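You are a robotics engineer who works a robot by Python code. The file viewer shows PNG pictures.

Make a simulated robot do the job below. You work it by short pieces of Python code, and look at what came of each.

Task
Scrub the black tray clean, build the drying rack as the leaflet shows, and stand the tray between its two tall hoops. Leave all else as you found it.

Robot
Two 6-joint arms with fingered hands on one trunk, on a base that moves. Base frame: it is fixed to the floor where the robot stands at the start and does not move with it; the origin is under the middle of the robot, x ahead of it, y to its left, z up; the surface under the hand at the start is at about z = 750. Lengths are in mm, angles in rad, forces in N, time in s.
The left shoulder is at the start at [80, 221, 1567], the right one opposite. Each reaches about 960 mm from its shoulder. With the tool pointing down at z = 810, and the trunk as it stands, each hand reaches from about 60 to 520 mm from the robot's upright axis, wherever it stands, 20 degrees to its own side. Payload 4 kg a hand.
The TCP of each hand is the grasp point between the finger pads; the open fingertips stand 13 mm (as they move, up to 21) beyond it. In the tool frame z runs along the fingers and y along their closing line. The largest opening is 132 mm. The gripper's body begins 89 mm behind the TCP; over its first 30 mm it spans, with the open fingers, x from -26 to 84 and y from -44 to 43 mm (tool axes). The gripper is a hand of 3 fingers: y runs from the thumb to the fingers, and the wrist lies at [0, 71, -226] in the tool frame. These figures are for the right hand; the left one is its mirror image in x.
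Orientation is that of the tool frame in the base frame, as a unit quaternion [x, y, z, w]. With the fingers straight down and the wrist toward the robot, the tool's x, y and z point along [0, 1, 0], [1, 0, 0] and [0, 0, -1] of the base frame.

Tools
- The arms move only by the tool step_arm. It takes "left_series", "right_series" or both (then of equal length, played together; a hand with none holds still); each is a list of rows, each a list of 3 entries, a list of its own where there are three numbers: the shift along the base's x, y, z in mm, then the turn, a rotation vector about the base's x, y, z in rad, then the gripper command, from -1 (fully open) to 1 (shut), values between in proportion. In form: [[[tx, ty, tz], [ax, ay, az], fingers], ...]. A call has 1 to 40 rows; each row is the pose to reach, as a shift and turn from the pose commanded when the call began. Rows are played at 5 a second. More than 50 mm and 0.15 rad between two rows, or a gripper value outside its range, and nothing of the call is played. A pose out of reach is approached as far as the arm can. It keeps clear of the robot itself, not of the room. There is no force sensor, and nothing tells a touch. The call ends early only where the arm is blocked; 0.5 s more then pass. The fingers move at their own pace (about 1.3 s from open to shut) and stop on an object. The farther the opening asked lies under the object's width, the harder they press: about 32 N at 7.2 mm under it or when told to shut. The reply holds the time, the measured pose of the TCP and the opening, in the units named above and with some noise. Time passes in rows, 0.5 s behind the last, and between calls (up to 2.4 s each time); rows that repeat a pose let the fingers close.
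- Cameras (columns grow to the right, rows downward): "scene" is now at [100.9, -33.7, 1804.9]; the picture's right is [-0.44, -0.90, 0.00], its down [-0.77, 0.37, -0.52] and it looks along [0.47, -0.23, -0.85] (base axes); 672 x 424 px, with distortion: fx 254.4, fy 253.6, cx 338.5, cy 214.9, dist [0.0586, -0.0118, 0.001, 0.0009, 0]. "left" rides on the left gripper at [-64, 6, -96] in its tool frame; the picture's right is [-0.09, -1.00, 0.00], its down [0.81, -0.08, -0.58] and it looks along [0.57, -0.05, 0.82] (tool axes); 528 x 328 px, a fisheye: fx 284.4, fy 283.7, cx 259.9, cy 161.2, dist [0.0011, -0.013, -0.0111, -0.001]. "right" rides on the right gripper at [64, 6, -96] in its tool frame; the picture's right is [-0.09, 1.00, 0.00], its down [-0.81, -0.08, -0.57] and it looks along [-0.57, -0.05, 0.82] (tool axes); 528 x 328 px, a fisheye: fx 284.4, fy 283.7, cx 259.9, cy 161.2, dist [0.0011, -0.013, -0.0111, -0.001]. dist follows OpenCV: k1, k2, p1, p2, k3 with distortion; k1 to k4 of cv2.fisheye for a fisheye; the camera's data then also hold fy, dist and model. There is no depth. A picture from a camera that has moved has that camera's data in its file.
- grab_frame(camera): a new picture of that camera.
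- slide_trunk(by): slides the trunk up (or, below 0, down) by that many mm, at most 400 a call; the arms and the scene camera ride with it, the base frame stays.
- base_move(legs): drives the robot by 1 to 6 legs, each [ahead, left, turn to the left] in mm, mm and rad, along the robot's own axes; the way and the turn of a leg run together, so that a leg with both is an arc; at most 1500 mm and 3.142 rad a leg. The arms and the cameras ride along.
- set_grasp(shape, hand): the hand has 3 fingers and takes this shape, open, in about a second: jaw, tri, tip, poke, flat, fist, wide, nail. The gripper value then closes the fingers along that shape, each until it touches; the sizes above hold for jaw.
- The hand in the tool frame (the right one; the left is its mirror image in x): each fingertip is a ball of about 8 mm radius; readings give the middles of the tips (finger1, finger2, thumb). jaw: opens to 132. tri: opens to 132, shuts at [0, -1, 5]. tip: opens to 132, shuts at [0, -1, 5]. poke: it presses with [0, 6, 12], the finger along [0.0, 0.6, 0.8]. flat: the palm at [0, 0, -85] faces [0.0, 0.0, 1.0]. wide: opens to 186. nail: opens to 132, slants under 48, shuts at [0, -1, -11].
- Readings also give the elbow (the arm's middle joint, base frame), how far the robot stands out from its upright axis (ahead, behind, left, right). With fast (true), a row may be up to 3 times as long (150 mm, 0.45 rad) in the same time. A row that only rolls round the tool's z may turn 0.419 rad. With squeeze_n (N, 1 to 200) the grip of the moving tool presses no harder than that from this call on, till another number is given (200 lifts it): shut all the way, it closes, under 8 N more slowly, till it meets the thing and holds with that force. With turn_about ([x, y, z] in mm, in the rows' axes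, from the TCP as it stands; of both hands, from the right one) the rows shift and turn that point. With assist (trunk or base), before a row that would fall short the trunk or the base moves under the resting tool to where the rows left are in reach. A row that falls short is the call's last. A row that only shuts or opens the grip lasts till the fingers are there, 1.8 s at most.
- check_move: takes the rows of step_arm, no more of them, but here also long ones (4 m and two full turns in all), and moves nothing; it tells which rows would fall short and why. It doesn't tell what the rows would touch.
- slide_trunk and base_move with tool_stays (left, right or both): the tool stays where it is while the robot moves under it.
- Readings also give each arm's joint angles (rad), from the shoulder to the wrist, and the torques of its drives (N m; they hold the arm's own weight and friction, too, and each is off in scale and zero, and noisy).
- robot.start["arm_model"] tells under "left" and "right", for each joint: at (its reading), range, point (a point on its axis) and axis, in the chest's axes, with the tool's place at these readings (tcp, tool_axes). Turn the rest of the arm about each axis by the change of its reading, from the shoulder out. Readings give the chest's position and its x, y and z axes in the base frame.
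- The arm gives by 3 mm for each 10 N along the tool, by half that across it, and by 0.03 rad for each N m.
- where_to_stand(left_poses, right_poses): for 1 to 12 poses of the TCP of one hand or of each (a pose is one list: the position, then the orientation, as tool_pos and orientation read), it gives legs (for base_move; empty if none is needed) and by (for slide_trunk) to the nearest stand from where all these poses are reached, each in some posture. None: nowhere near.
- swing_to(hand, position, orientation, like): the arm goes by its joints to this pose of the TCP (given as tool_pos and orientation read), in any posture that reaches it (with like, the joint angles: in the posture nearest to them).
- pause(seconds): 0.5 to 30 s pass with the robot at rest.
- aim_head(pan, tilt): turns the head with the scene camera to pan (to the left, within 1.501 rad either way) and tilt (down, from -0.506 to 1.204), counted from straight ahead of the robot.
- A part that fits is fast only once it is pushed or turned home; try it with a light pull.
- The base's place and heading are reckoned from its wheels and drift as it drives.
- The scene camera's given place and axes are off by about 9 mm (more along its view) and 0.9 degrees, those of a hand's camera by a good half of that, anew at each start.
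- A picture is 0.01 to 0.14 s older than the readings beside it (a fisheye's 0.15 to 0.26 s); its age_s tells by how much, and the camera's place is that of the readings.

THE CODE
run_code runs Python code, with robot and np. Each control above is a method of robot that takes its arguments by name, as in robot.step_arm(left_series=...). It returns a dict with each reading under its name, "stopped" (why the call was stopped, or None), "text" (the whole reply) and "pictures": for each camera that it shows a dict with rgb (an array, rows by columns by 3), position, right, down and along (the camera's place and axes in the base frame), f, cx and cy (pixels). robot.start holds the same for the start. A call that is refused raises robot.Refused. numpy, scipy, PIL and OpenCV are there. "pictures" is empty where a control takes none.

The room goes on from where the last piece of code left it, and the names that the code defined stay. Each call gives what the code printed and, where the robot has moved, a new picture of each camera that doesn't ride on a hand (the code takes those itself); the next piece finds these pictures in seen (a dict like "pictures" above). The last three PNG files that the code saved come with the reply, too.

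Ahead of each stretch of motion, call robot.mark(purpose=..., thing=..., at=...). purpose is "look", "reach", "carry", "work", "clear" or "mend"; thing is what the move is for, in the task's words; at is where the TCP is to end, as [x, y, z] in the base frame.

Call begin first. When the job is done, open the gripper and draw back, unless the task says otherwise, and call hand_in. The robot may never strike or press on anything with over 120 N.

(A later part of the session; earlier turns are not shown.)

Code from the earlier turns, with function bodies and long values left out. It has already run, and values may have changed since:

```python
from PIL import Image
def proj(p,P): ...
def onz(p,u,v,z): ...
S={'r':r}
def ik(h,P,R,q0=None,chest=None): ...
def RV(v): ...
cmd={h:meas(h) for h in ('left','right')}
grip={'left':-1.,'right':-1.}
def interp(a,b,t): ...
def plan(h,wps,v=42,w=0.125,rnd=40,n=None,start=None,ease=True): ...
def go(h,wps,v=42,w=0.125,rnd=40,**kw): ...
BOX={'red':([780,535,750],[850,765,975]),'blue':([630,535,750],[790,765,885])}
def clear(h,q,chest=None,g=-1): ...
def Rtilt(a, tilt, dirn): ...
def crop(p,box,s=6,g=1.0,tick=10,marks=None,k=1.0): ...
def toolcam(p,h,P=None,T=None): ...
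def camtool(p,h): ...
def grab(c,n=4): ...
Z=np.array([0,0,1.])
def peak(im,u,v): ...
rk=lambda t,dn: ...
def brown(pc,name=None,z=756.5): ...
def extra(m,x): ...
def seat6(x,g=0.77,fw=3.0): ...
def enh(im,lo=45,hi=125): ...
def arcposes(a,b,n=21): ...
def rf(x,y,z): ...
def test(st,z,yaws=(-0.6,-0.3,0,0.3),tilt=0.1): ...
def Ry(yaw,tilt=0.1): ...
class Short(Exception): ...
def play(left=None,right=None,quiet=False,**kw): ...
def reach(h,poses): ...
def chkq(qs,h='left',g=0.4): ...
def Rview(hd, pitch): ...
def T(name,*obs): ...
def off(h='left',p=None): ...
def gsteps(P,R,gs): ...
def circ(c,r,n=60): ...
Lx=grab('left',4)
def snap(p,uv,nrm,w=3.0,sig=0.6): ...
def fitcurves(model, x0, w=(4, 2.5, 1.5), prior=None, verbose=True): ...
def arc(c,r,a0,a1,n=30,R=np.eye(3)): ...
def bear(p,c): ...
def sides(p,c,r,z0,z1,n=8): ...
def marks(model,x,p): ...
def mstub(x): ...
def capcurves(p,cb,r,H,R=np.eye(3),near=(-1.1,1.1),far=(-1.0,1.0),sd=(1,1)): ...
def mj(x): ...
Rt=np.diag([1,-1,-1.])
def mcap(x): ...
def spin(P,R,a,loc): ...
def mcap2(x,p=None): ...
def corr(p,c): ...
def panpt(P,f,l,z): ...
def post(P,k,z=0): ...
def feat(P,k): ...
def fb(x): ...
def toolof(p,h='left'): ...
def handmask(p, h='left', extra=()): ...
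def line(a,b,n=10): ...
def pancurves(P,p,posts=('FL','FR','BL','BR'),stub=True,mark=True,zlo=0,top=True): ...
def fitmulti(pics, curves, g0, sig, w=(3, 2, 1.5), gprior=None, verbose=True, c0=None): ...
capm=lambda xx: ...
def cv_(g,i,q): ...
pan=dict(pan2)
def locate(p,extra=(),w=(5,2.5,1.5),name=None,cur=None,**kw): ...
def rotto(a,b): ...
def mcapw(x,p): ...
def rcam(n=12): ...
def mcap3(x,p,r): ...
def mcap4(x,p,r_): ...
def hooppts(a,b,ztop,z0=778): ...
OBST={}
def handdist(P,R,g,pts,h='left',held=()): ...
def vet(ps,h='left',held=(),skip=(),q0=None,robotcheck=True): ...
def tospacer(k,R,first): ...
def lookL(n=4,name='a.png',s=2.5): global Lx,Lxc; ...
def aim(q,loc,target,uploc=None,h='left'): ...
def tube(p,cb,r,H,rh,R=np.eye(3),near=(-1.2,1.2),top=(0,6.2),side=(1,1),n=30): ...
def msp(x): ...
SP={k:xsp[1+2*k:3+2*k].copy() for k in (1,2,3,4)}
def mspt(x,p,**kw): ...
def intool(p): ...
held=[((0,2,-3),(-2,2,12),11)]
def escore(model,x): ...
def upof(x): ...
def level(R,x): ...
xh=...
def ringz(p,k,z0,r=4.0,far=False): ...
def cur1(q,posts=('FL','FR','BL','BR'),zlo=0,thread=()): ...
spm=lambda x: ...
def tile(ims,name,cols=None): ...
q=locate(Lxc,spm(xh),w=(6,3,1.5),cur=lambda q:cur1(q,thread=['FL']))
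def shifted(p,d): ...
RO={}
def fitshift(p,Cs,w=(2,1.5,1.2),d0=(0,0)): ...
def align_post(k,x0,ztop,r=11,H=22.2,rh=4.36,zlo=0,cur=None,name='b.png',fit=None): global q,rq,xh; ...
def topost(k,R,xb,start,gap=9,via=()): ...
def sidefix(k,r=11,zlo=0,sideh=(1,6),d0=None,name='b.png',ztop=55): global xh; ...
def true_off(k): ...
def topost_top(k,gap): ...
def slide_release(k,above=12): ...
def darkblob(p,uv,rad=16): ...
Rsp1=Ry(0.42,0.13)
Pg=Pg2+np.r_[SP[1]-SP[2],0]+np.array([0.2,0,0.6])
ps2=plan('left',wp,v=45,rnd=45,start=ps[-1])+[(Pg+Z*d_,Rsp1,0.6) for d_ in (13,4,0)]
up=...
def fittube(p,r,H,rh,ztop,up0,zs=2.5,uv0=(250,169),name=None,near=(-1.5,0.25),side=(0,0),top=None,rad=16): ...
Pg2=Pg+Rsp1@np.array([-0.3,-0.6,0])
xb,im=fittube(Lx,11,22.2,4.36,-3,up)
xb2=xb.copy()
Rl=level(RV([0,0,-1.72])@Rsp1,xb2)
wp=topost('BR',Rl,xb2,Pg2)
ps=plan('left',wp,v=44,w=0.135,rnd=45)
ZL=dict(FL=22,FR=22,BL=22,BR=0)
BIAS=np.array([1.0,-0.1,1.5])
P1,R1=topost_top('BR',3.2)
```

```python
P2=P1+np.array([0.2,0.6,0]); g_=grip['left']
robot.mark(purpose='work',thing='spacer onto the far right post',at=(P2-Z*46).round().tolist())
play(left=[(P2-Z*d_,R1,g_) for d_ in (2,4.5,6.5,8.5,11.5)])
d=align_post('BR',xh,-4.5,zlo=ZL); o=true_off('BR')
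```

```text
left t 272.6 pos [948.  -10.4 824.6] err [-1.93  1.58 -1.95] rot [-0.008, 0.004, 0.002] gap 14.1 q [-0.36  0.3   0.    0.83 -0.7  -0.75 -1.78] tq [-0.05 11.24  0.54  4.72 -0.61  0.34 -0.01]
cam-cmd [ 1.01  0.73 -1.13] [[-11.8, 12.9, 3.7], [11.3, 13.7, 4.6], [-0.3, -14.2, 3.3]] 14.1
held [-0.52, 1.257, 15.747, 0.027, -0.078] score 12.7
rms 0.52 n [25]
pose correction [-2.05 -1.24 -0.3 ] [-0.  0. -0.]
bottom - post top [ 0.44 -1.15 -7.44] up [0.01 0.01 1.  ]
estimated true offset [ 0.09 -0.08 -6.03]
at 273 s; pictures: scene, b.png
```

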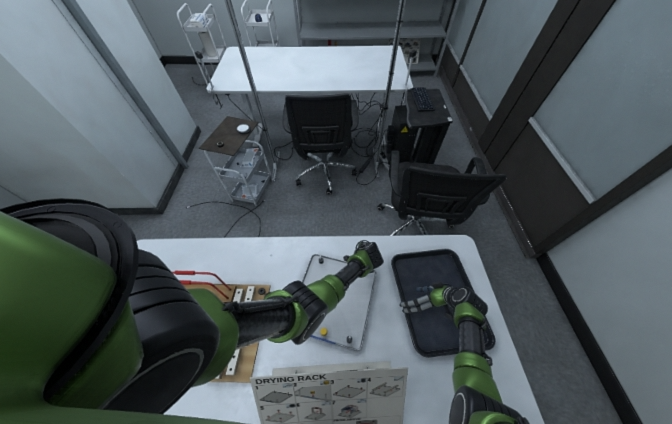

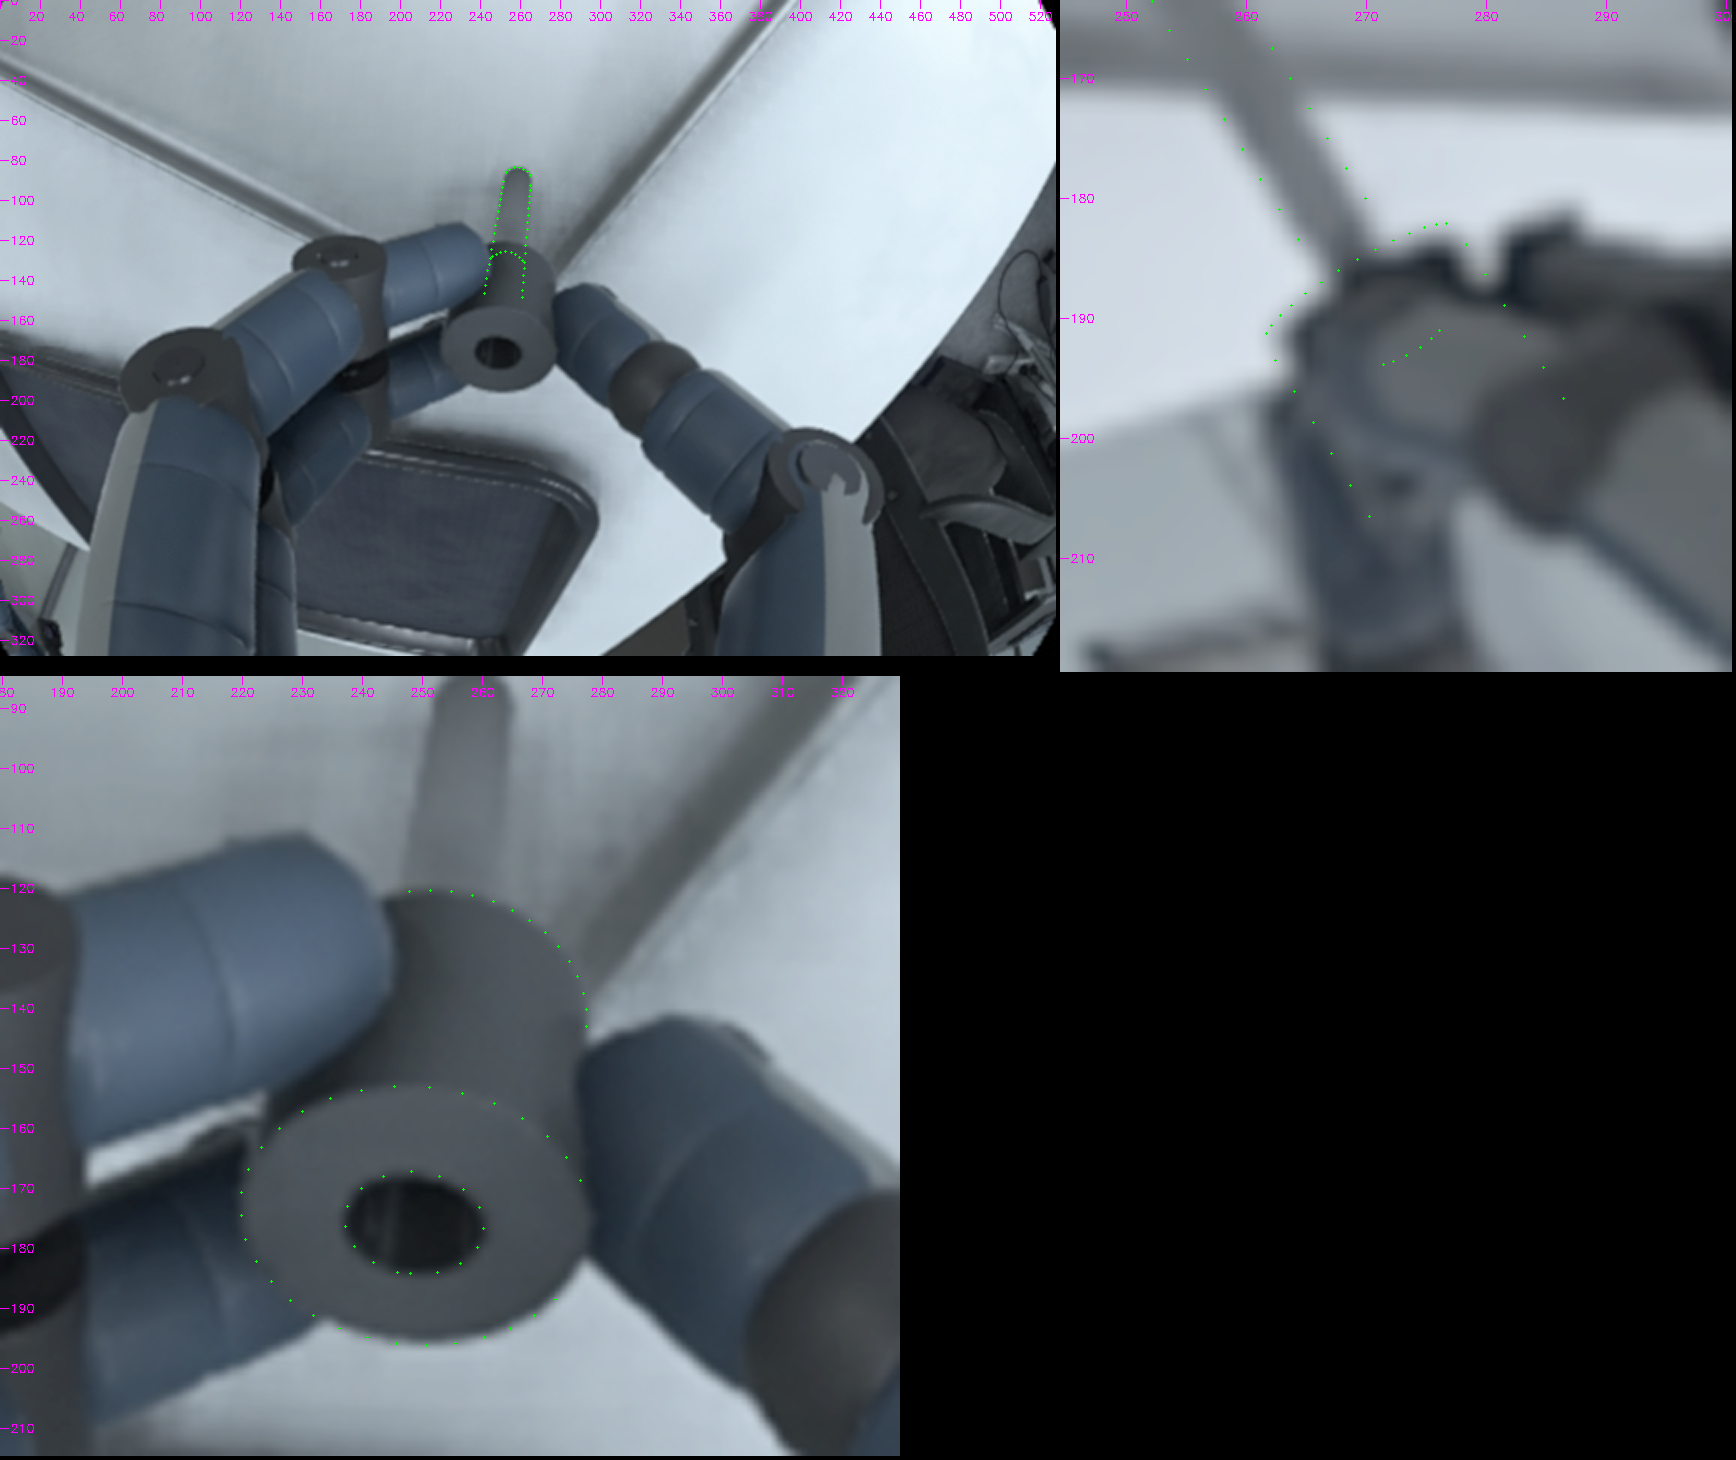

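```python
ps=slide_release('BR',14)
def Rrail(hd,tilt=-0.06,roll=0.0):
    d=np.array([np.cos(hd),np.sin(hd),0]); return RV(roll*d)@Ry(hd,tilt)
RC1=np.array([692,451.,781.5]); Rr=Rrail(0.045,-0.08,0.1); print(Rr)
wp=[(ps[-1][0]+Z*55,None,0.45),(np.array([830,250,872.]),Ry(-0.3,0.0),0.4),(RC1+np.array([25,-15,55]),Rr,0.4),(RC1+np.array([0,0,34]),Rr,0.4)]
ps2=plan('left',wp,v=45,w=0.135,rnd=45,start=ps[-1])
ok=vet(ps+ps2+[(RC1-Z*5,Rr,0.4),(RC1+Z*30,Rr,0.4)],skip=['postBR'])
```

```text
estimated true offset [ 0.09 -0.08 -6.03]
[[ 1.    0.04 -0.08]
 [ 0.05 -0.99  0.1 ]
 [-0.08 -0.1  -0.99]]
left rows 26 worst err 0.0 max jump 0.28 end [ 0.78 -0.3   0.    1.42 -0.91 -1.   -1.59] min [-0.37 -0.3   0.    0.32 -0.99 -1.36 -1.82] max [ 0.78  0.52  0.    1.57 -0.66 -0.57 -1.42]
  leaf 45 arms 141 {'hoop1': (27, 24), 'hoop2': (33, 24)} every row is in reach
at 273 s; pictures: scene
```

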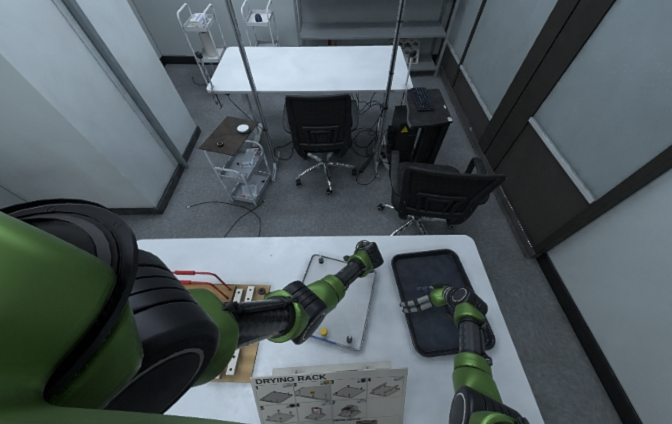

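```python
robot.mark(purpose='work',thing='spacer on back right post',at=[float(v) for v in ps[-1][0]])
play(left=ps)
rq=shifted(rcam(),RO['BR'])
robot.mark(purpose='reach',thing='first white rail',at=[float(v) for v in ps2[-1][0]])
play(left=ps2)
lookL()
rq=rcam(); Image.fromarray(crop(rq,(0,0,528,328),2.5,.6,20)).save('b.png')
```

```text
left t 276.5 pos [948.2 -10.1 793.8] err [-1.73  1.88 -1.28] rot [-0.008, 0.004, 0.002] gap 35.2 q [-0.36  0.41  0.    0.55 -0.84 -0.63 -1.59] tq [-0.12 11.43  0.66  3.85 -0.46  0.19 -0.01]
left t 281.2 pos [691.9 452.4 814. ] err [-0.1  1.4 -1.5] rot [0.002, -0.002, -0.003] gap 38.4 q [ 0.79 -0.3   0.    1.44 -0.91 -0.99 -1.61] tq [-0.25  1.84  0.61  4.42 -0.67  0.02 -0.03]
cam-cmd [ 0.78  2.3  -1.47] [[-11.9, 26.9, 5.7], [12.8, 27.4, 4.7], [-0.3, -29.1, 3.6]] 38.4
at 281 s; pictures: scene, a.png, b.png
```

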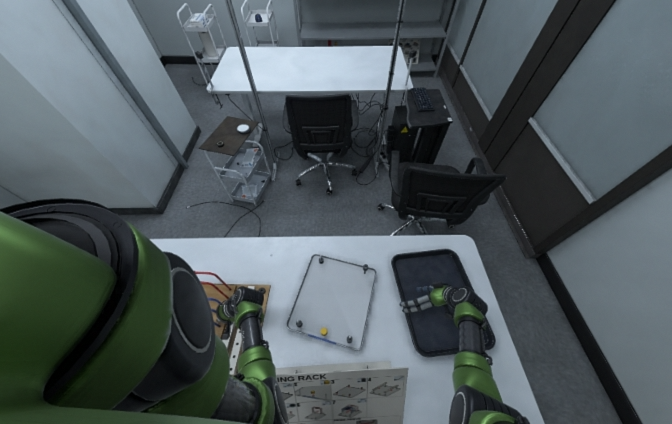

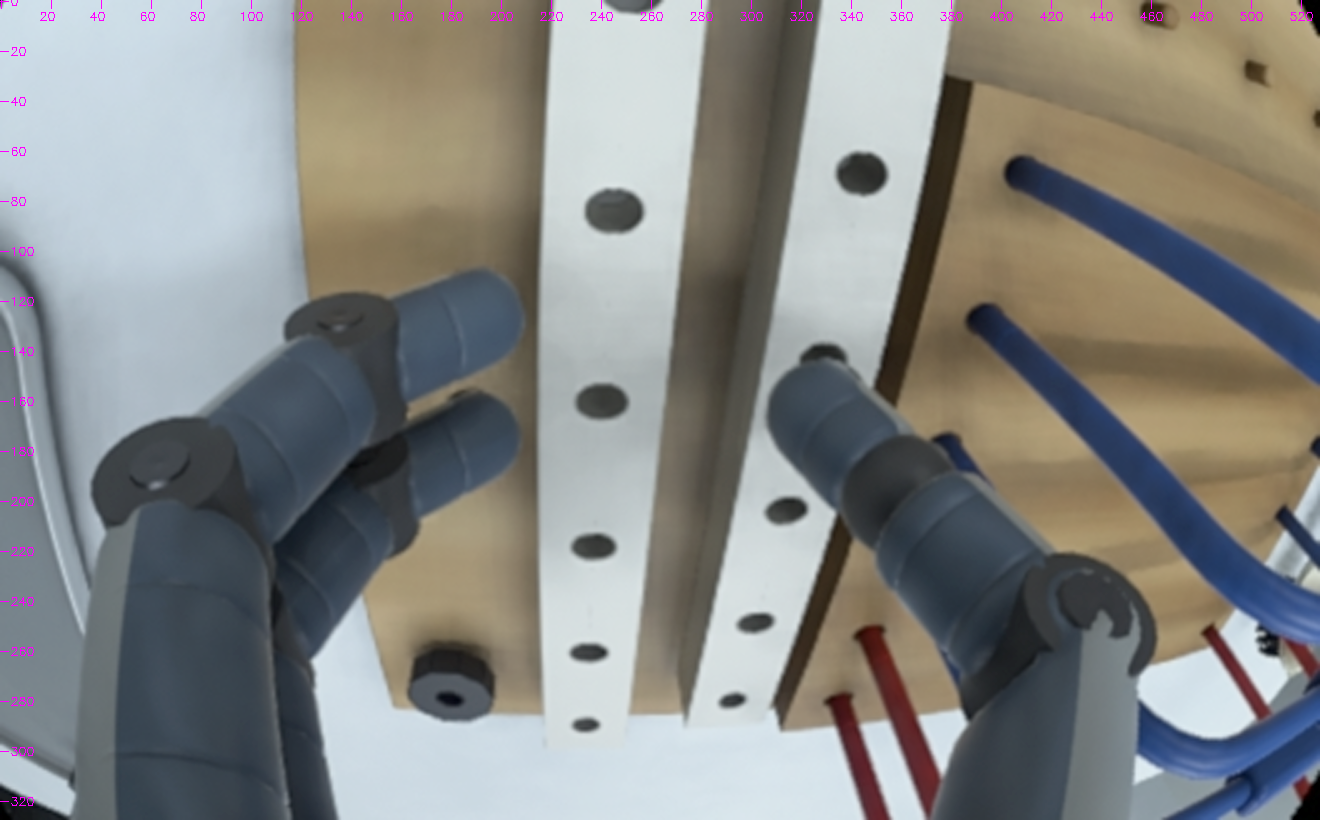

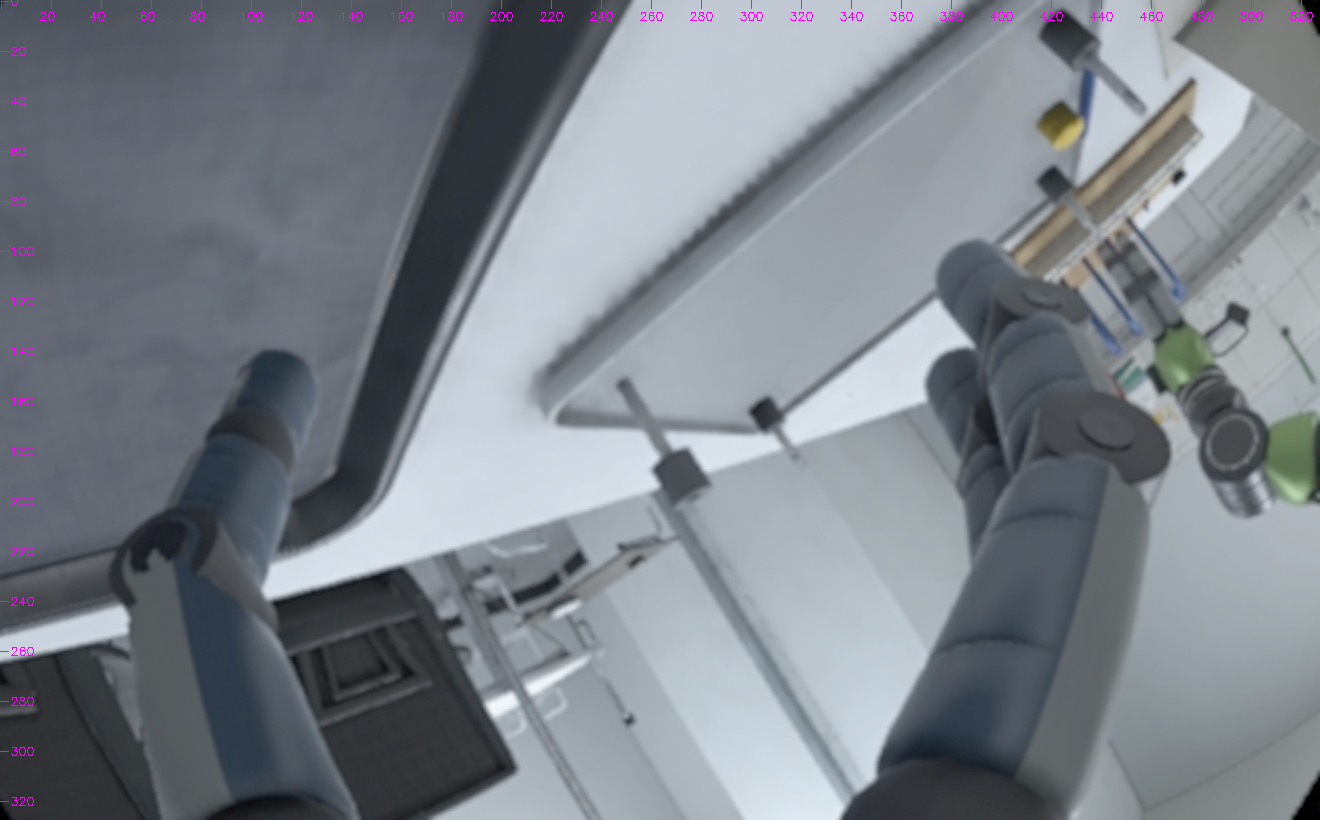

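```python
rq=shifted(rcam(20),RO['BR']); c=post(pan,'BR'); u,v=proj(rq,c+Z*40)[0]
mr=[u_ for C in pancurves(pan,rq,posts=['BR'],stub=False,mark=False) for u_ in proj(rq,C)]
sc=grab('scene',6); us,vs=proj(sc,c+Z*40)[0]
tile([crop(rq,(u-45,v-45,u+45,v+45),10,.7,10,marks=mr),crop(rq,(u-45,v-45,u+45,v+45),10,.7,10),crop(sc,(us-40,vs-30,us+30,vs+40),12,.7,10)],'b.png',2)
```

```text
at 281 s; pictures: b.png
```

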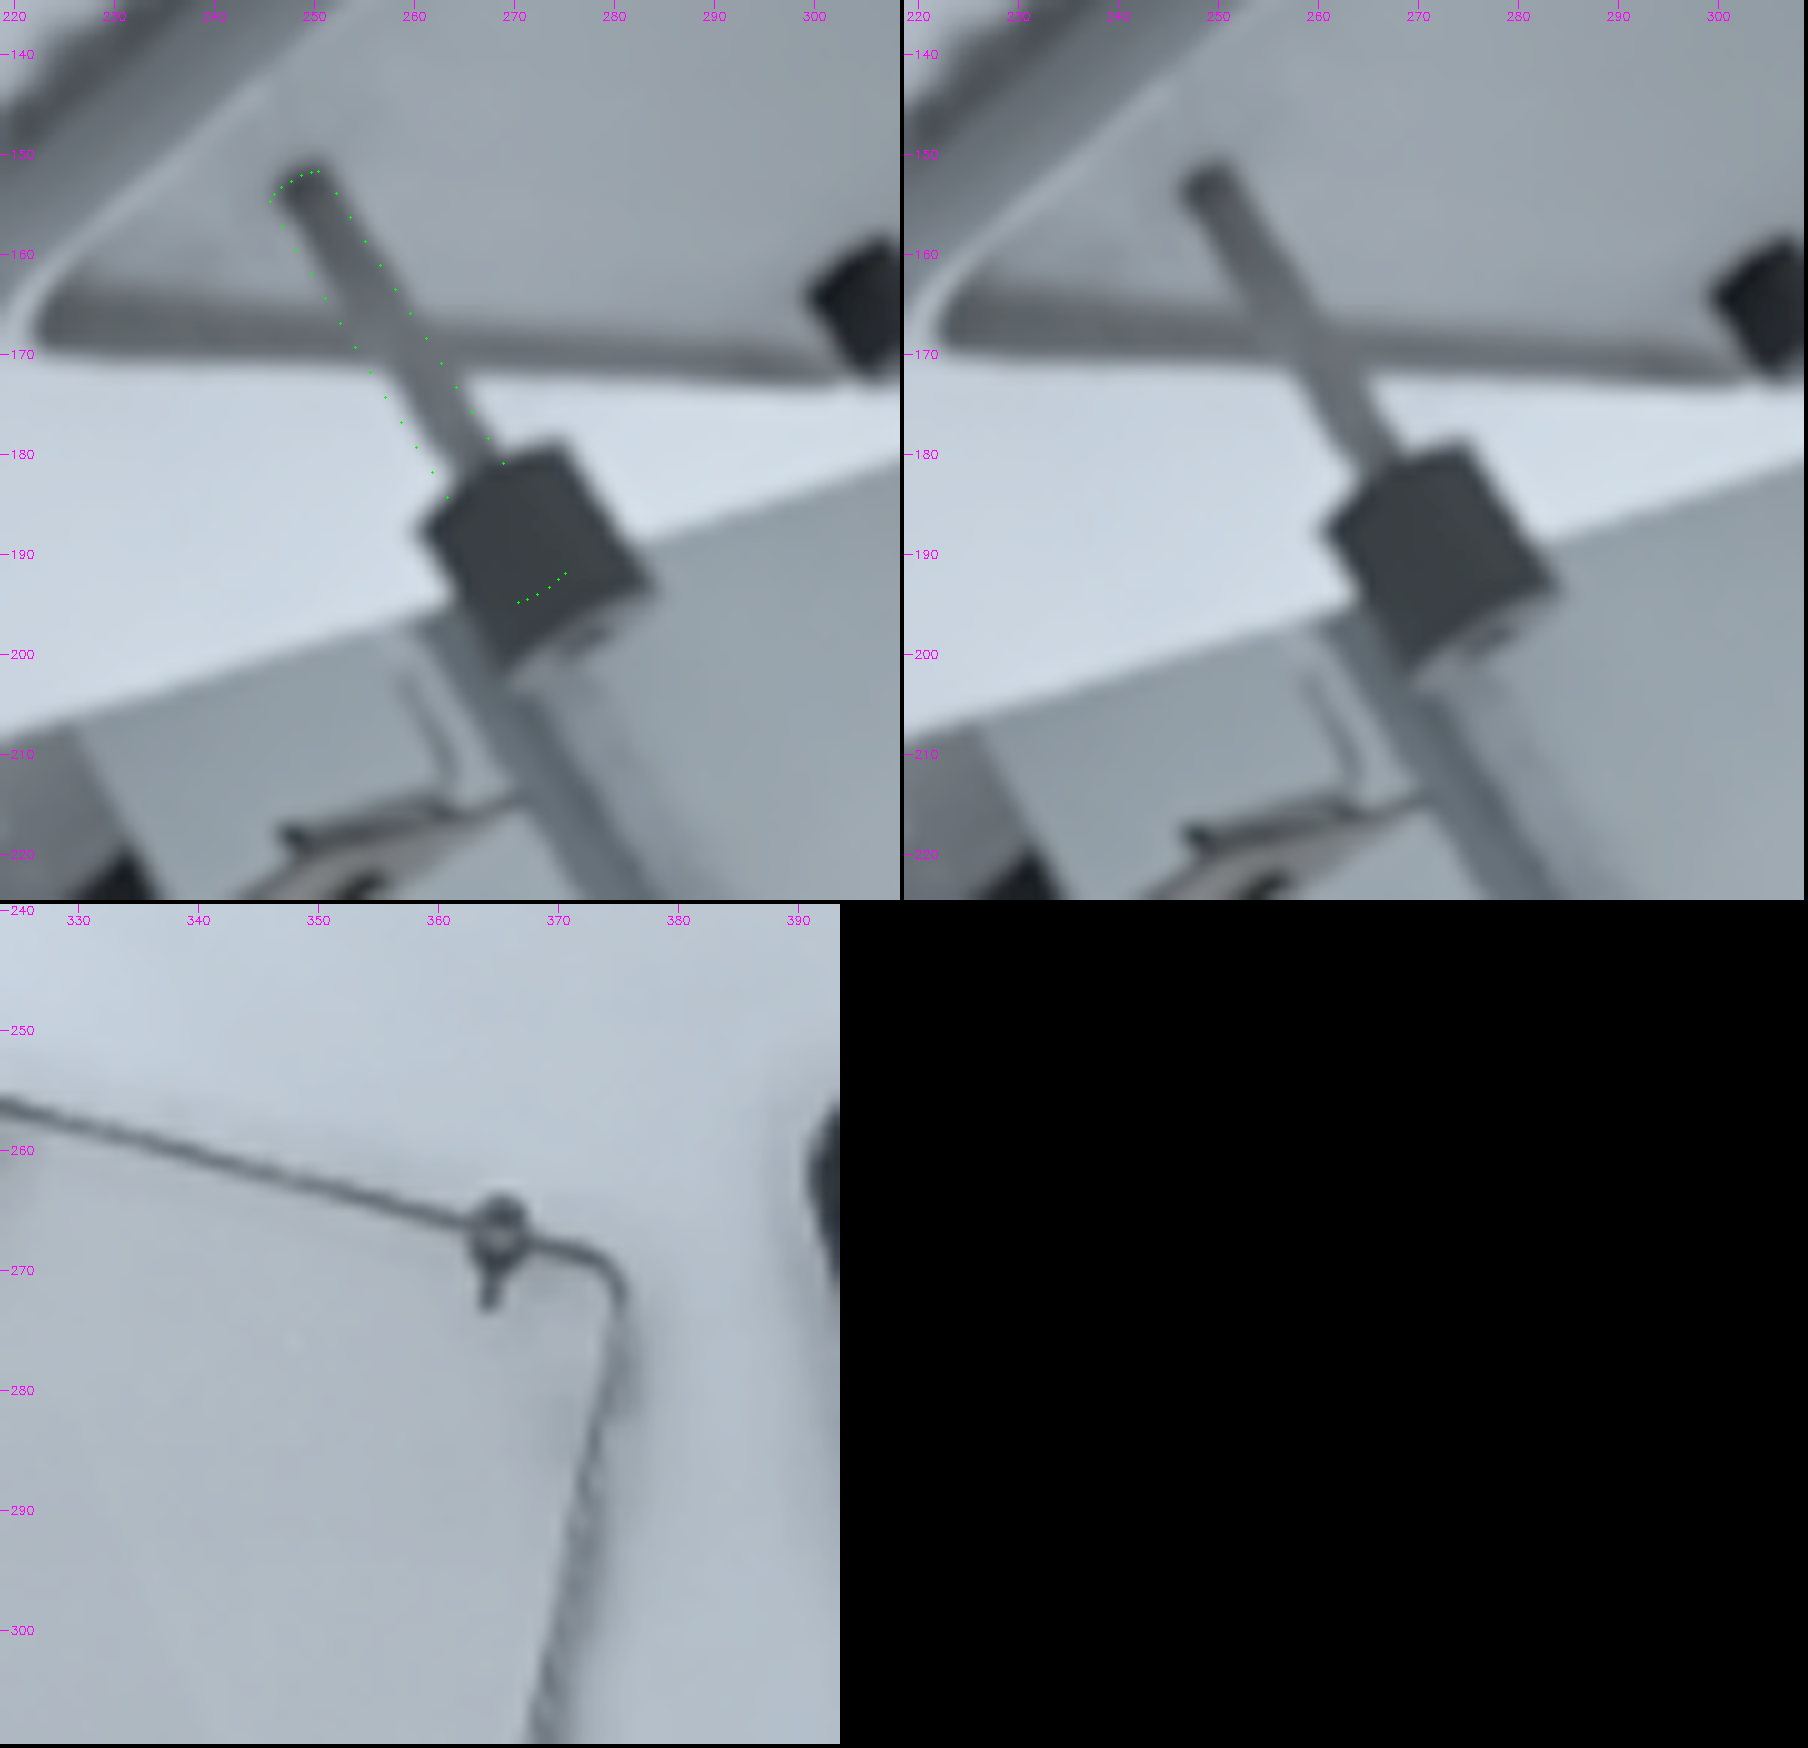

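```python
print(BOX.keys())
c=post(pan,'BR')
Cs=pancurves(pan,rq,posts=['BR'],stub=False,mark=False,top=False)
d=fitshift(rq,Cs); print('shift at BR',d)
for k in ('BL','FL','FR'):
    r_=shifted(rcam(8),RO[k]); cc=post(pan,k); b=bear(r_,cc)
    Cs=sides(r_,cc,11,cc[2]+3,cc[2]+20,8)+[arc(cc,11,b-1.1,b+1.1,9)]
    print(k,fitshift(r_,Cs))
r2=shifted(rq,d)
b=bear(r2,c); e=np.array([np.cos(b-np.pi/2),np.sin(b-np.pi/2),0]); print('view bearing',b,'e',e)
def mod(x):
    R_=RV(x[2]*np.cross(Z,e)); cb=c+e*x[0]+Z*x[1]
    o=[line(cb+R_@(s*e*11+Z*2),cb+R_@(s*e*11+Z*20),12) for s in (1,-1)]+[arc(cb,11,b-1.2,b-0.5,6,R_),arc(cb,11,b+0.5,b+1.2,6,R_)]
    return [(r2,C) for C in o]
x=fitcurves(mod,[0,44,0],w=(2.5,1.5,1.2))
u,v=proj(r2,c+Z*40)[0]
Image.fromarray(crop(r2,(u-30,v-30,u+30,v+30),16,.7,10,marks=marks(mod,x,r2)+[u_ for C in pancurves(pan,r2,posts=['BR'],stub=False,mark=False) for u_ in proj(r2,C)])).save('b.png')
print(S['r']['right_joint angles'])
```

```text
dict_keys(['red', 'blue'])
shift at BR [ 0.38 -1.  ]
BL [ 0.86 -0.3 ]
FL [-0.45 -2.04]
FR [ 0.5  -1.17]
view bearing -2.166938502014641 e [-0.83  0.56  0.  ]
fit [0.214, 46.55, -0.016] rms 0.25
[0.082, 0.112, 0.0, 1.035, 0.485, -0.749, -2.742]
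at 281 s; pictures: b.png
```

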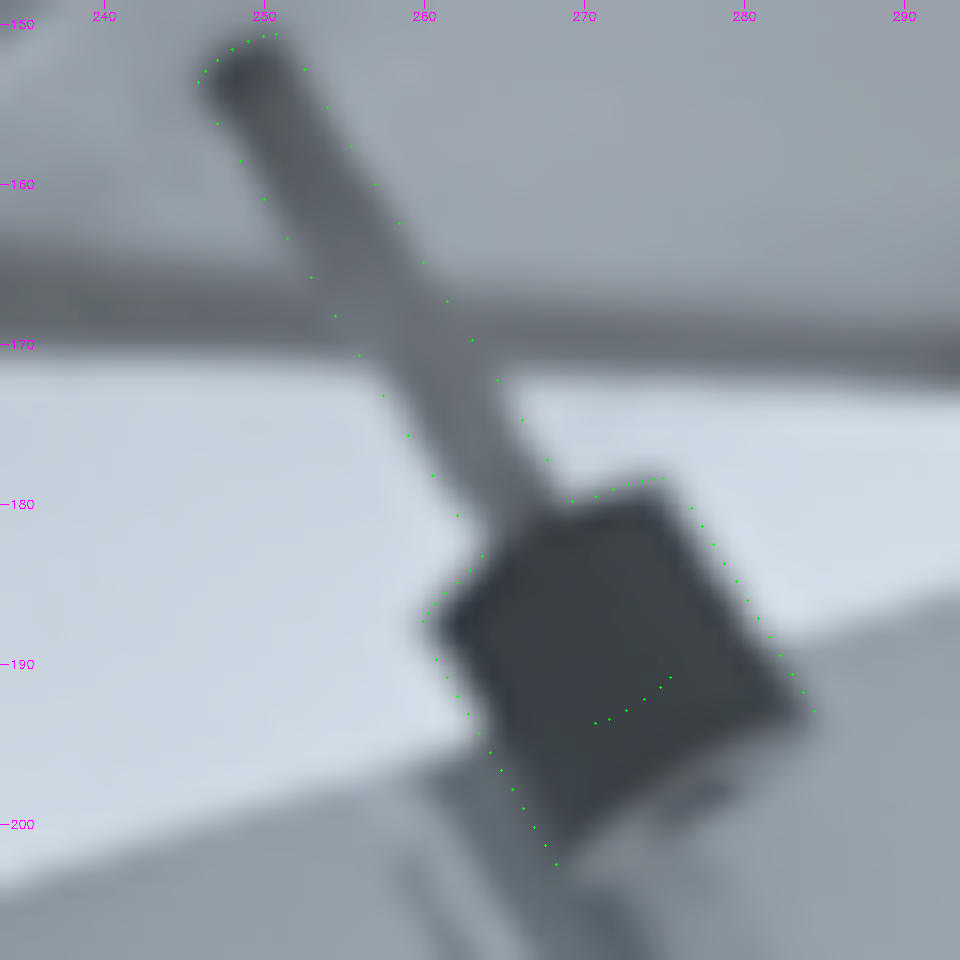

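```python
print([ (j['range']) for j in robot.start['arm_model']['right']['joints']] if 'joints' in robot.start['arm_model']['right'] else robot.start['arm_model']['right'])
c=post(pan,'BR'); tgt=c+Z*(46.5+11+4.5)
for a in (1.4,0.98,0.6,0.2,2.0,2.46):
  for tilt in (0.2,0.45,0.7):
    R=Rtilt(a,tilt,0.6)
    q_,e=ik('right',tgt,R,S['r']['right_joint angles'])
    print(a,tilt,round(e,1),np.round(q_,2),{k:int(v) for k,v in clear('right',q_,None,0.3).items()})
```

```text
{'at': [0.23562, 0.04974, 0.0, 1.28509, -0.16633, -2.01044, -0.25377], 'range': [[-1.8675, 1.8675], [-1.15192, 2.16421], [0.0, 0.0], [0.03491, 2.56563], [-2.86234, 2.86234], [-2.00713, 2.00713], [-3.00197, 3.00197]], 'point': [[77.2, -219.9, 104.0], [77.3, -220.0, 0.4], [83.0, -221.3, -112.0], [132.9, -233.4, -372.2], [227.9, -256.2, -434.5], [447.8, -309.0, -488.4], [403.1, -309.0, -542.3]], 'axis': [[0.0017, -0.0005, -1.0], [-0.2334, -0.9724, 0.0001], [0.0, 0.0, 0.0], [-0.2334, -0.9724, 0.0001], [0.9458, -0.2271, -0.2321], [-0.1928, -0.9679, 0.1612], [-0.639, -0.0008, -0.7692]], 'slides': [False, False, False, False, False, False, False], 'tcp': [378.2, -309.2, -714.4], 'tool_axes': [[-0.0003, 1.0, -0.0008], [1.0, 0.0003, 0.0049], [0.0049, -0.0008, -1.0]]}
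1.4 0.2 35.1 [-0.64  0.69  0.    0.21 -0.6  -1.07 -0.63] {'leaf': 179, 'red': 472, 'blue': 502}
1.4 0.45 8.9 [-0.62  0.64  0.    0.21 -0.63 -0.89 -0.52] {'leaf': 160, 'red': 484, 'blue': 508}
1.4 0.7 0.0 [-0.59  0.43  0.    0.52 -0.63 -0.76 -0.47] {'leaf': 100, 'red': 506, 'blue': 520}
0.98 0.2 44.3 [-0.6   0.7   0.    0.21 -0.37 -1.18 -0.42] {'leaf': 187, 'red': 487, 'blue': 511}
0.98 0.45 16.2 [-0.58  0.66  0.    0.21 -0.34 -1.   -0.4 ] {'leaf': 171, 'red': 500, 'blue': 512}
0.98 0.7 0.0 [-0.55  0.5   0.    0.44 -0.29 -0.85 -0.42] {'leaf': 120, 'red': 515, 'blue': 517}
0.6 0.2 49.7 [-0.57  0.71  0.    0.21 -0.14 -1.25 -0.22] {'leaf': 192, 'red': 489, 'blue': 496}
0.6 0.45 21.7 [-0.54  0.67  0.    0.21 -0.09 -1.06 -0.27] {'leaf': 177, 'red': 494, 'blue': 499}
0.6 0.7 1.0 [-0.5   0.62  0.    0.21  0.   -0.83 -0.36] {'leaf': 153, 'red': 502, 'blue': 506}
0.2 0.2 51.9 [-0.53  0.71  0.    0.21  0.09 -1.27 -0.  ] {'leaf': 194, 'red': 478, 'blue': 489}
0.2 0.45 25.5 [-0.49  0.67  0.    0.21  0.17 -1.1  -0.12] {'leaf': 178, 'red': 486, 'blue': 495}
0.2 0.7 7.2 [-0.45  0.62  0.    0.21  0.31 -0.91 -0.3 ] {'leaf': 154, 'red': 497, 'blue': 505}
2.0 0.2 18.4 [-0.66  0.65  0.    0.21 -0.92 -0.84 -0.9 ] {'leaf': 163, 'red': 465, 'blue': 490}
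2.0 0.45 0.0 [-0.64  0.52  0.    0.37 -1.03 -0.72 -0.71] {'leaf': 121, 'red': 480, 'blue': 498}
2.0 0.7 7.8 [-0.62  0.59  0.    0.04  1.43  0.55 -2.99] {'leaf': 112, 'red': 505, 'blue': 515}
2.46 0.2 5.3 [-0.65  0.62  0.    0.21 -1.18 -0.6  -1.07] {'leaf': 151, 'red': 473, 'blue': 495}
2.46 0.45 0.0 [-0.63  0.4   0.    0.52 -1.34 -0.52 -0.84] {'leaf': 91, 'red': 496, 'blue': 510}
2.46 0.7 4.8 [-0.6   0.47  0.    0.22  0.96  0.56 -2.99] {'leaf': 79, 'red': 512, 'blue': 522}
at 281 s; pictures: none, as the robot has not moved
```

```python
c=post(pan,'BR'); cs=c+Z*(46.5+11)
OBST['postBR_sp']=line(c+Z*46,c+Z*68,4)
for (d,tilt,a) in ((0.2,0.7,1.77),(0.0,0.75,1.57),(0.3,0.7,1.4),(0.0,0.8,1.2),(0.6,0.7,2.17),(0.98,0.7,2.55),(1.2,0.7,2.6)):
    R=Rtilt(a,tilt,d); Pt=cs-R@np.array([0,0,4.5]); pre=Pt-R[:,2]*25
    ps=plan('right',[(pre,R,0.3),(Pt,R,0.3)])
    print((d,tilt,a),'cam',np.round(Pt+R@np.array([64,6,-96]),0),'y',np.round(R[:,1],2)); vet(ps,'right')
```

```text
(0.2, 0.7, 1.77) cam [834. -29. 852.] y [-0.2   0.98  0.  ]
right rows 9 worst err 7.2 max jump 0.47 end [-0.75  0.53  0.    0.21 -1.33 -0.87 -0.03] min [-0.76  0.03  0.    0.21 -1.33 -0.93 -2.62] max [ 0.03  0.53  0.    1.13  0.42 -0.51 -0.03]
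  leaf 42 arms 186 {'postBR': (18, 8), 'postBR_sp': (18, 8)} right hand would fall short: row 9 (row 9: the arm is stretched; short by 5.0 mm and 0.0 rad; the last pose is in reach with the trunk moved by -100.0 mm; with assist the robot looks for a place from which the rows are in reach)
(0.0, 0.75, 1.57) cam [831.  -7. 846.] y [0. 1. 0.]
right rows 10 worst err 20.4 max jump 0.48 end [-0.79  0.54  0.    0.21 -1.22 -1.    0.06] min [-0.81  0.01  0.    0.21 -1.22 -1.04 -2.62] max [ 0.03  0.54  0.    1.15  0.42 -0.52  0.07]
  leaf 39 arms 170 {'postBR': (18, 9), 'postBR_sp': (18, 7)} right hand would fall short: row 9, 10 (row 9: the arm is stretched; short by 6.0 mm and 0.017 rad; the last pose is in reach with the trunk moved by -100.0 mm; with assist the robot looks for a place from which the rows are in re
(0.3, 0.7, 1.4) cam [835. -11. 858.] y [0.07 0.95 0.29]
right rows 10 worst err 0.0 max jump 0.38 end [-0.7   0.53  0.    0.28 -0.95 -0.83 -0.07] min [-0.7   0.04  0.    0.28 -0.95 -0.94 -2.62] max [ 0.04  0.53  0.    1.12  0.43 -0.58 -0.07]
  leaf 51 arms 198 {'postBR': (17, 9), 'postBR_sp': (16, 8)} every row is in reach
(0.0, 0.8, 1.2) cam [835.  16. 845.] y [0.25 0.93 0.26]
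right rows 12 worst err 16.8 max jump 0.44 end [-0.77  0.56  0.    0.21 -0.99 -0.96  0.23] min [-0.8   0.01  0.    0.21 -0.99 -1.06 -2.63] max [ 0.05  0.56  0.    1.14  0.44 -0.54  0.26]
  leaf 38 arms 174 {'postBR': (17, 11), 'postBR_sp': (16, 9)} right hand would fall short: row 11, 12 (row 11: the arm is stretched; short by 4.0 mm and 0.017 rad; the last pose is in reach with the trunk moved by -100.0 mm; with assist the robot looks for a place from which the rows are in 
(0.6, 0.7, 2.17) cam [849. -72. 852.] y [-0.56  0.83  0.  ]
right rows 7 worst err 0.0 max jump 0.59 end [-0.61  0.35  0.    0.52 -1.49 -0.53 -0.31] min [-0.61  0.06  0.    0.52 -1.49 -0.66 -2.65] max [ 0.02  0.35  0.    1.08  0.44 -0.39 -0.31]
  leaf 46 arms 213 {'postBR': (18, 6), 'postBR_sp': (18, 6)} every row is in reach
(0.98, 0.7, 2.55) cam [ 878. -104.  852.] y [-0.83  0.56  0.  ]
right rows 7 worst err 0.0 max jump 1.26 end [-0.46  0.38  0.    0.47 -2.25 -0.14  0.11] min [-0.46  0.11  0.    0.47 -2.25 -0.67 -2.73] max [ 0.02  0.38  0.    1.02  0.49 -0.1   0.11]
  leaf 64 arms 239 {'postBR': (18, 6), 'postBR_sp': (18, 6)} every row is in reach
(1.2, 0.7, 2.6) cam [ 890. -111.  853.] y [-0.87  0.48  0.11]
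right rows 7 worst err 5.5 max jump 0.25 end [-0.41  0.43  0.    0.44  0.81 -0.04 -2.99] min [-0.41  0.13  0.    0.44  0.47 -0.68 -2.99] max [ 0.03  0.43  0.    1.    0.81 -0.04 -2.67]
  leaf 78 arms 249 {'postBR': (18, 6), 'postBR_sp': (18, 5)} right hand would fall short: row 7 (row 7: joint 6 at its end (1 is at the shoulder); short by 4.0 mm and 0.0 rad; another posture of the arm reaches the last pose; with assist the robot looks for a place from which the rows are i
at 281 s; pictures: scene
```

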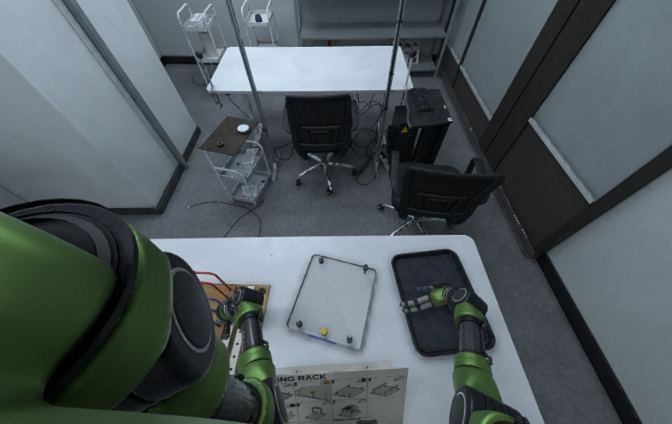

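```python
RPARK=(cmd['right'][0].copy(),cmd['right'][1].copy())
R=Rtilt(1.4,0.7,0.3); Pt=cs-R@np.array([0,0,4.5]); pre=Pt-R[:,2]*25
ps=plan('right',[(pre,R,0.3),(Pt,R,0.3)],w=0.09)
ok=vet(ps,'right')
if ok:
    robot.mark(purpose='mend',thing='spacer stuck on back right post',at=[float(v) for v in Pt])
    play(right=ps)
    Rx=grab('right',8); Rxc=toolcam(Rx,'right',*camtool(Rx,'right')); print(S['r']['right_fingertips'],camtool(Rx,'right')[0]-cmd['right'][0])
    mk=[u for C in pancurves(pan,Rxc,posts=['BR'],stub=False,mark=False) for u in proj(Rxc,C)]
    Image.fromarray(crop(Rx,(0,0,528,328),3,.75,20,marks=mk)).save('a.png')
```

```text
right rows 13 worst err 0.0 max jump 0.33 end [-0.7   0.53  0.    0.28 -0.95 -0.83 -0.07] min [-0.7   0.04  0.    0.28 -0.95 -0.94 -2.65] max [ 0.05  0.53  0.    1.12  0.45 -0.58 -0.07]
  leaf 51 arms 196 {'postBR': (17, 12), 'postBR_sp': (16, 11)} every row is in reach
right t 284.5 pos [943.4 -12.5 819.8] err [-0.48  1.05  0.45] rot [0.001, 0.001, 0.005] gap 45.4 q [-0.7   0.45  0.    0.43 -0.9  -0.88 -0.15] tq [-1.26 16.48  0.4   5.94 -0.38  0.06  0.01]
[[12.2, 30.2, 5.5], [-12.2, 30.9, 5.0], [-0.6, -32.2, 4.6]] [-2.48  0.9   0.43]
at 284 s; pictures: scene, a.png
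```

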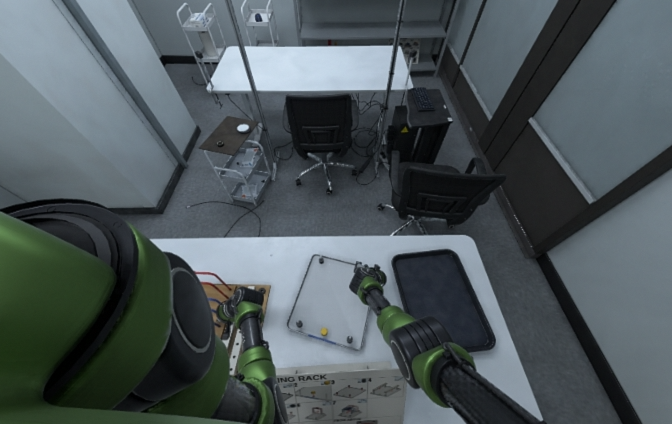

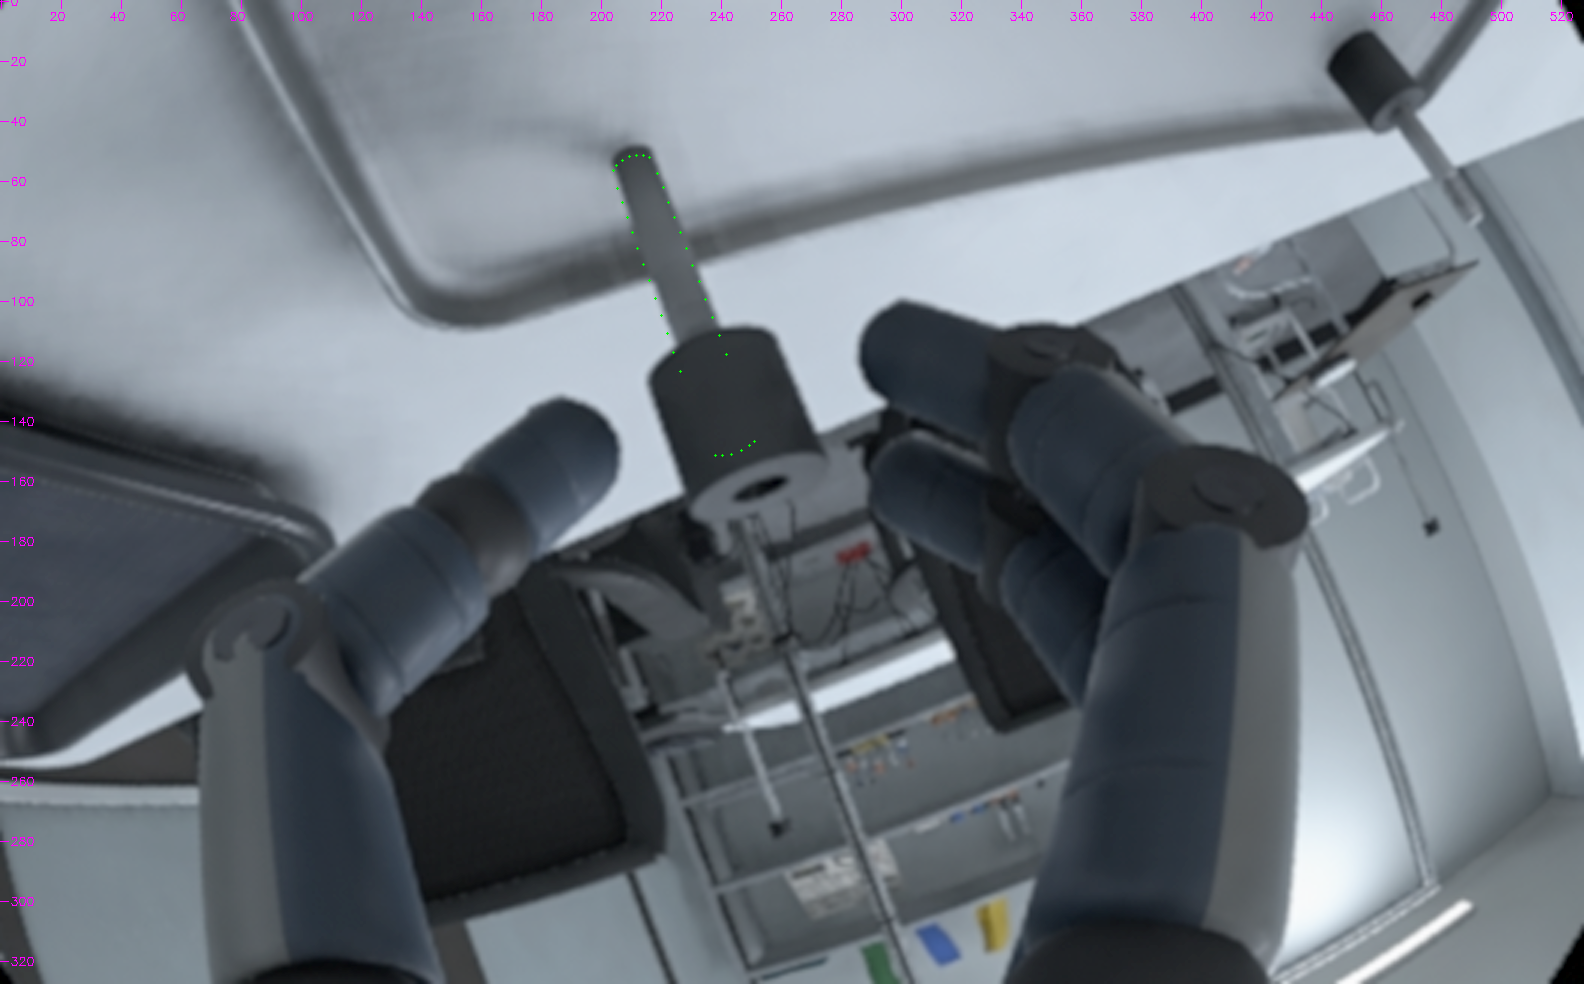

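```python
c=post(pan,'BR')
def cuBR(q):
    b=bear(q,c); o=sides(q,c,4.0,c[2]+3,c[2]+38,14)+[arc(c,4.0,b-1.1,b+1.1,7)]
    c2=post(pan,'BL'); b=bear(q,c2); o+=sides(q,c2,11,c2[2]+3,c2[2]+20,6)+sides(q,c2,4,c2[2]+26,c2[2]+44,6)+[arc(c2,11,b-1.1,b+1.1,7)]
    return o
g_,cc,v=fitmulti([(Rxc,np.zeros(Rxc['rgb'].shape[:2],bool))],lambda g,i,q:cuBR(q),[],(2,0.006),w=(7,4,2.5)); qR=v[0][0]; print(cc)
b=bear(qR,c); e=np.array([np.cos(b-np.pi/2),np.sin(b-np.pi/2),0]); print('bearing',b,'e',e)
def mod(x):
    R_=RV(x[2]*np.cross(Z,e)); cb=c+e*x[0]+Z*x[1]
    return tube(qR,cb,x[3],x[4],0,R_,near=(-1.3,1.3),top=(-1.3,1.3),side=(1,1))
x=fitcurves(mod,[0,46,0,11,22.2],w=(3,2,1.2))
Image.fromarray(crop(qR,(180,30,330,200),8,.7,10,marks=marks(mod,x,qR)+list(v[0][1]))).save('b.png')
P_,T_t=toolof(qR,'right'); print('spacer centre in tool',T_t.T@(cs-P_)); print([np.round(P_+T_t@np.array(t)-c,1) for t in S['r']['right_fingertips']])
```

```text
rms 0.64 n [65]
[[ 1.9  -0.01  0.58  0.   -0.   -0.01]]
bearing 3.078164583332888 e [0.06 1.   0.  ]
fit [0.696, 46.111, 0.005, 10.71, 21.833] rms 0.16
spacer centre in tool [ 0.04 -0.44  5.62]
[array([-7.4, 32.1, 59.6]), array([11.5, 26.9, 74.1]), array([ -2.4, -30.6,  49.4])]
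at 284 s; pictures: b.png
```

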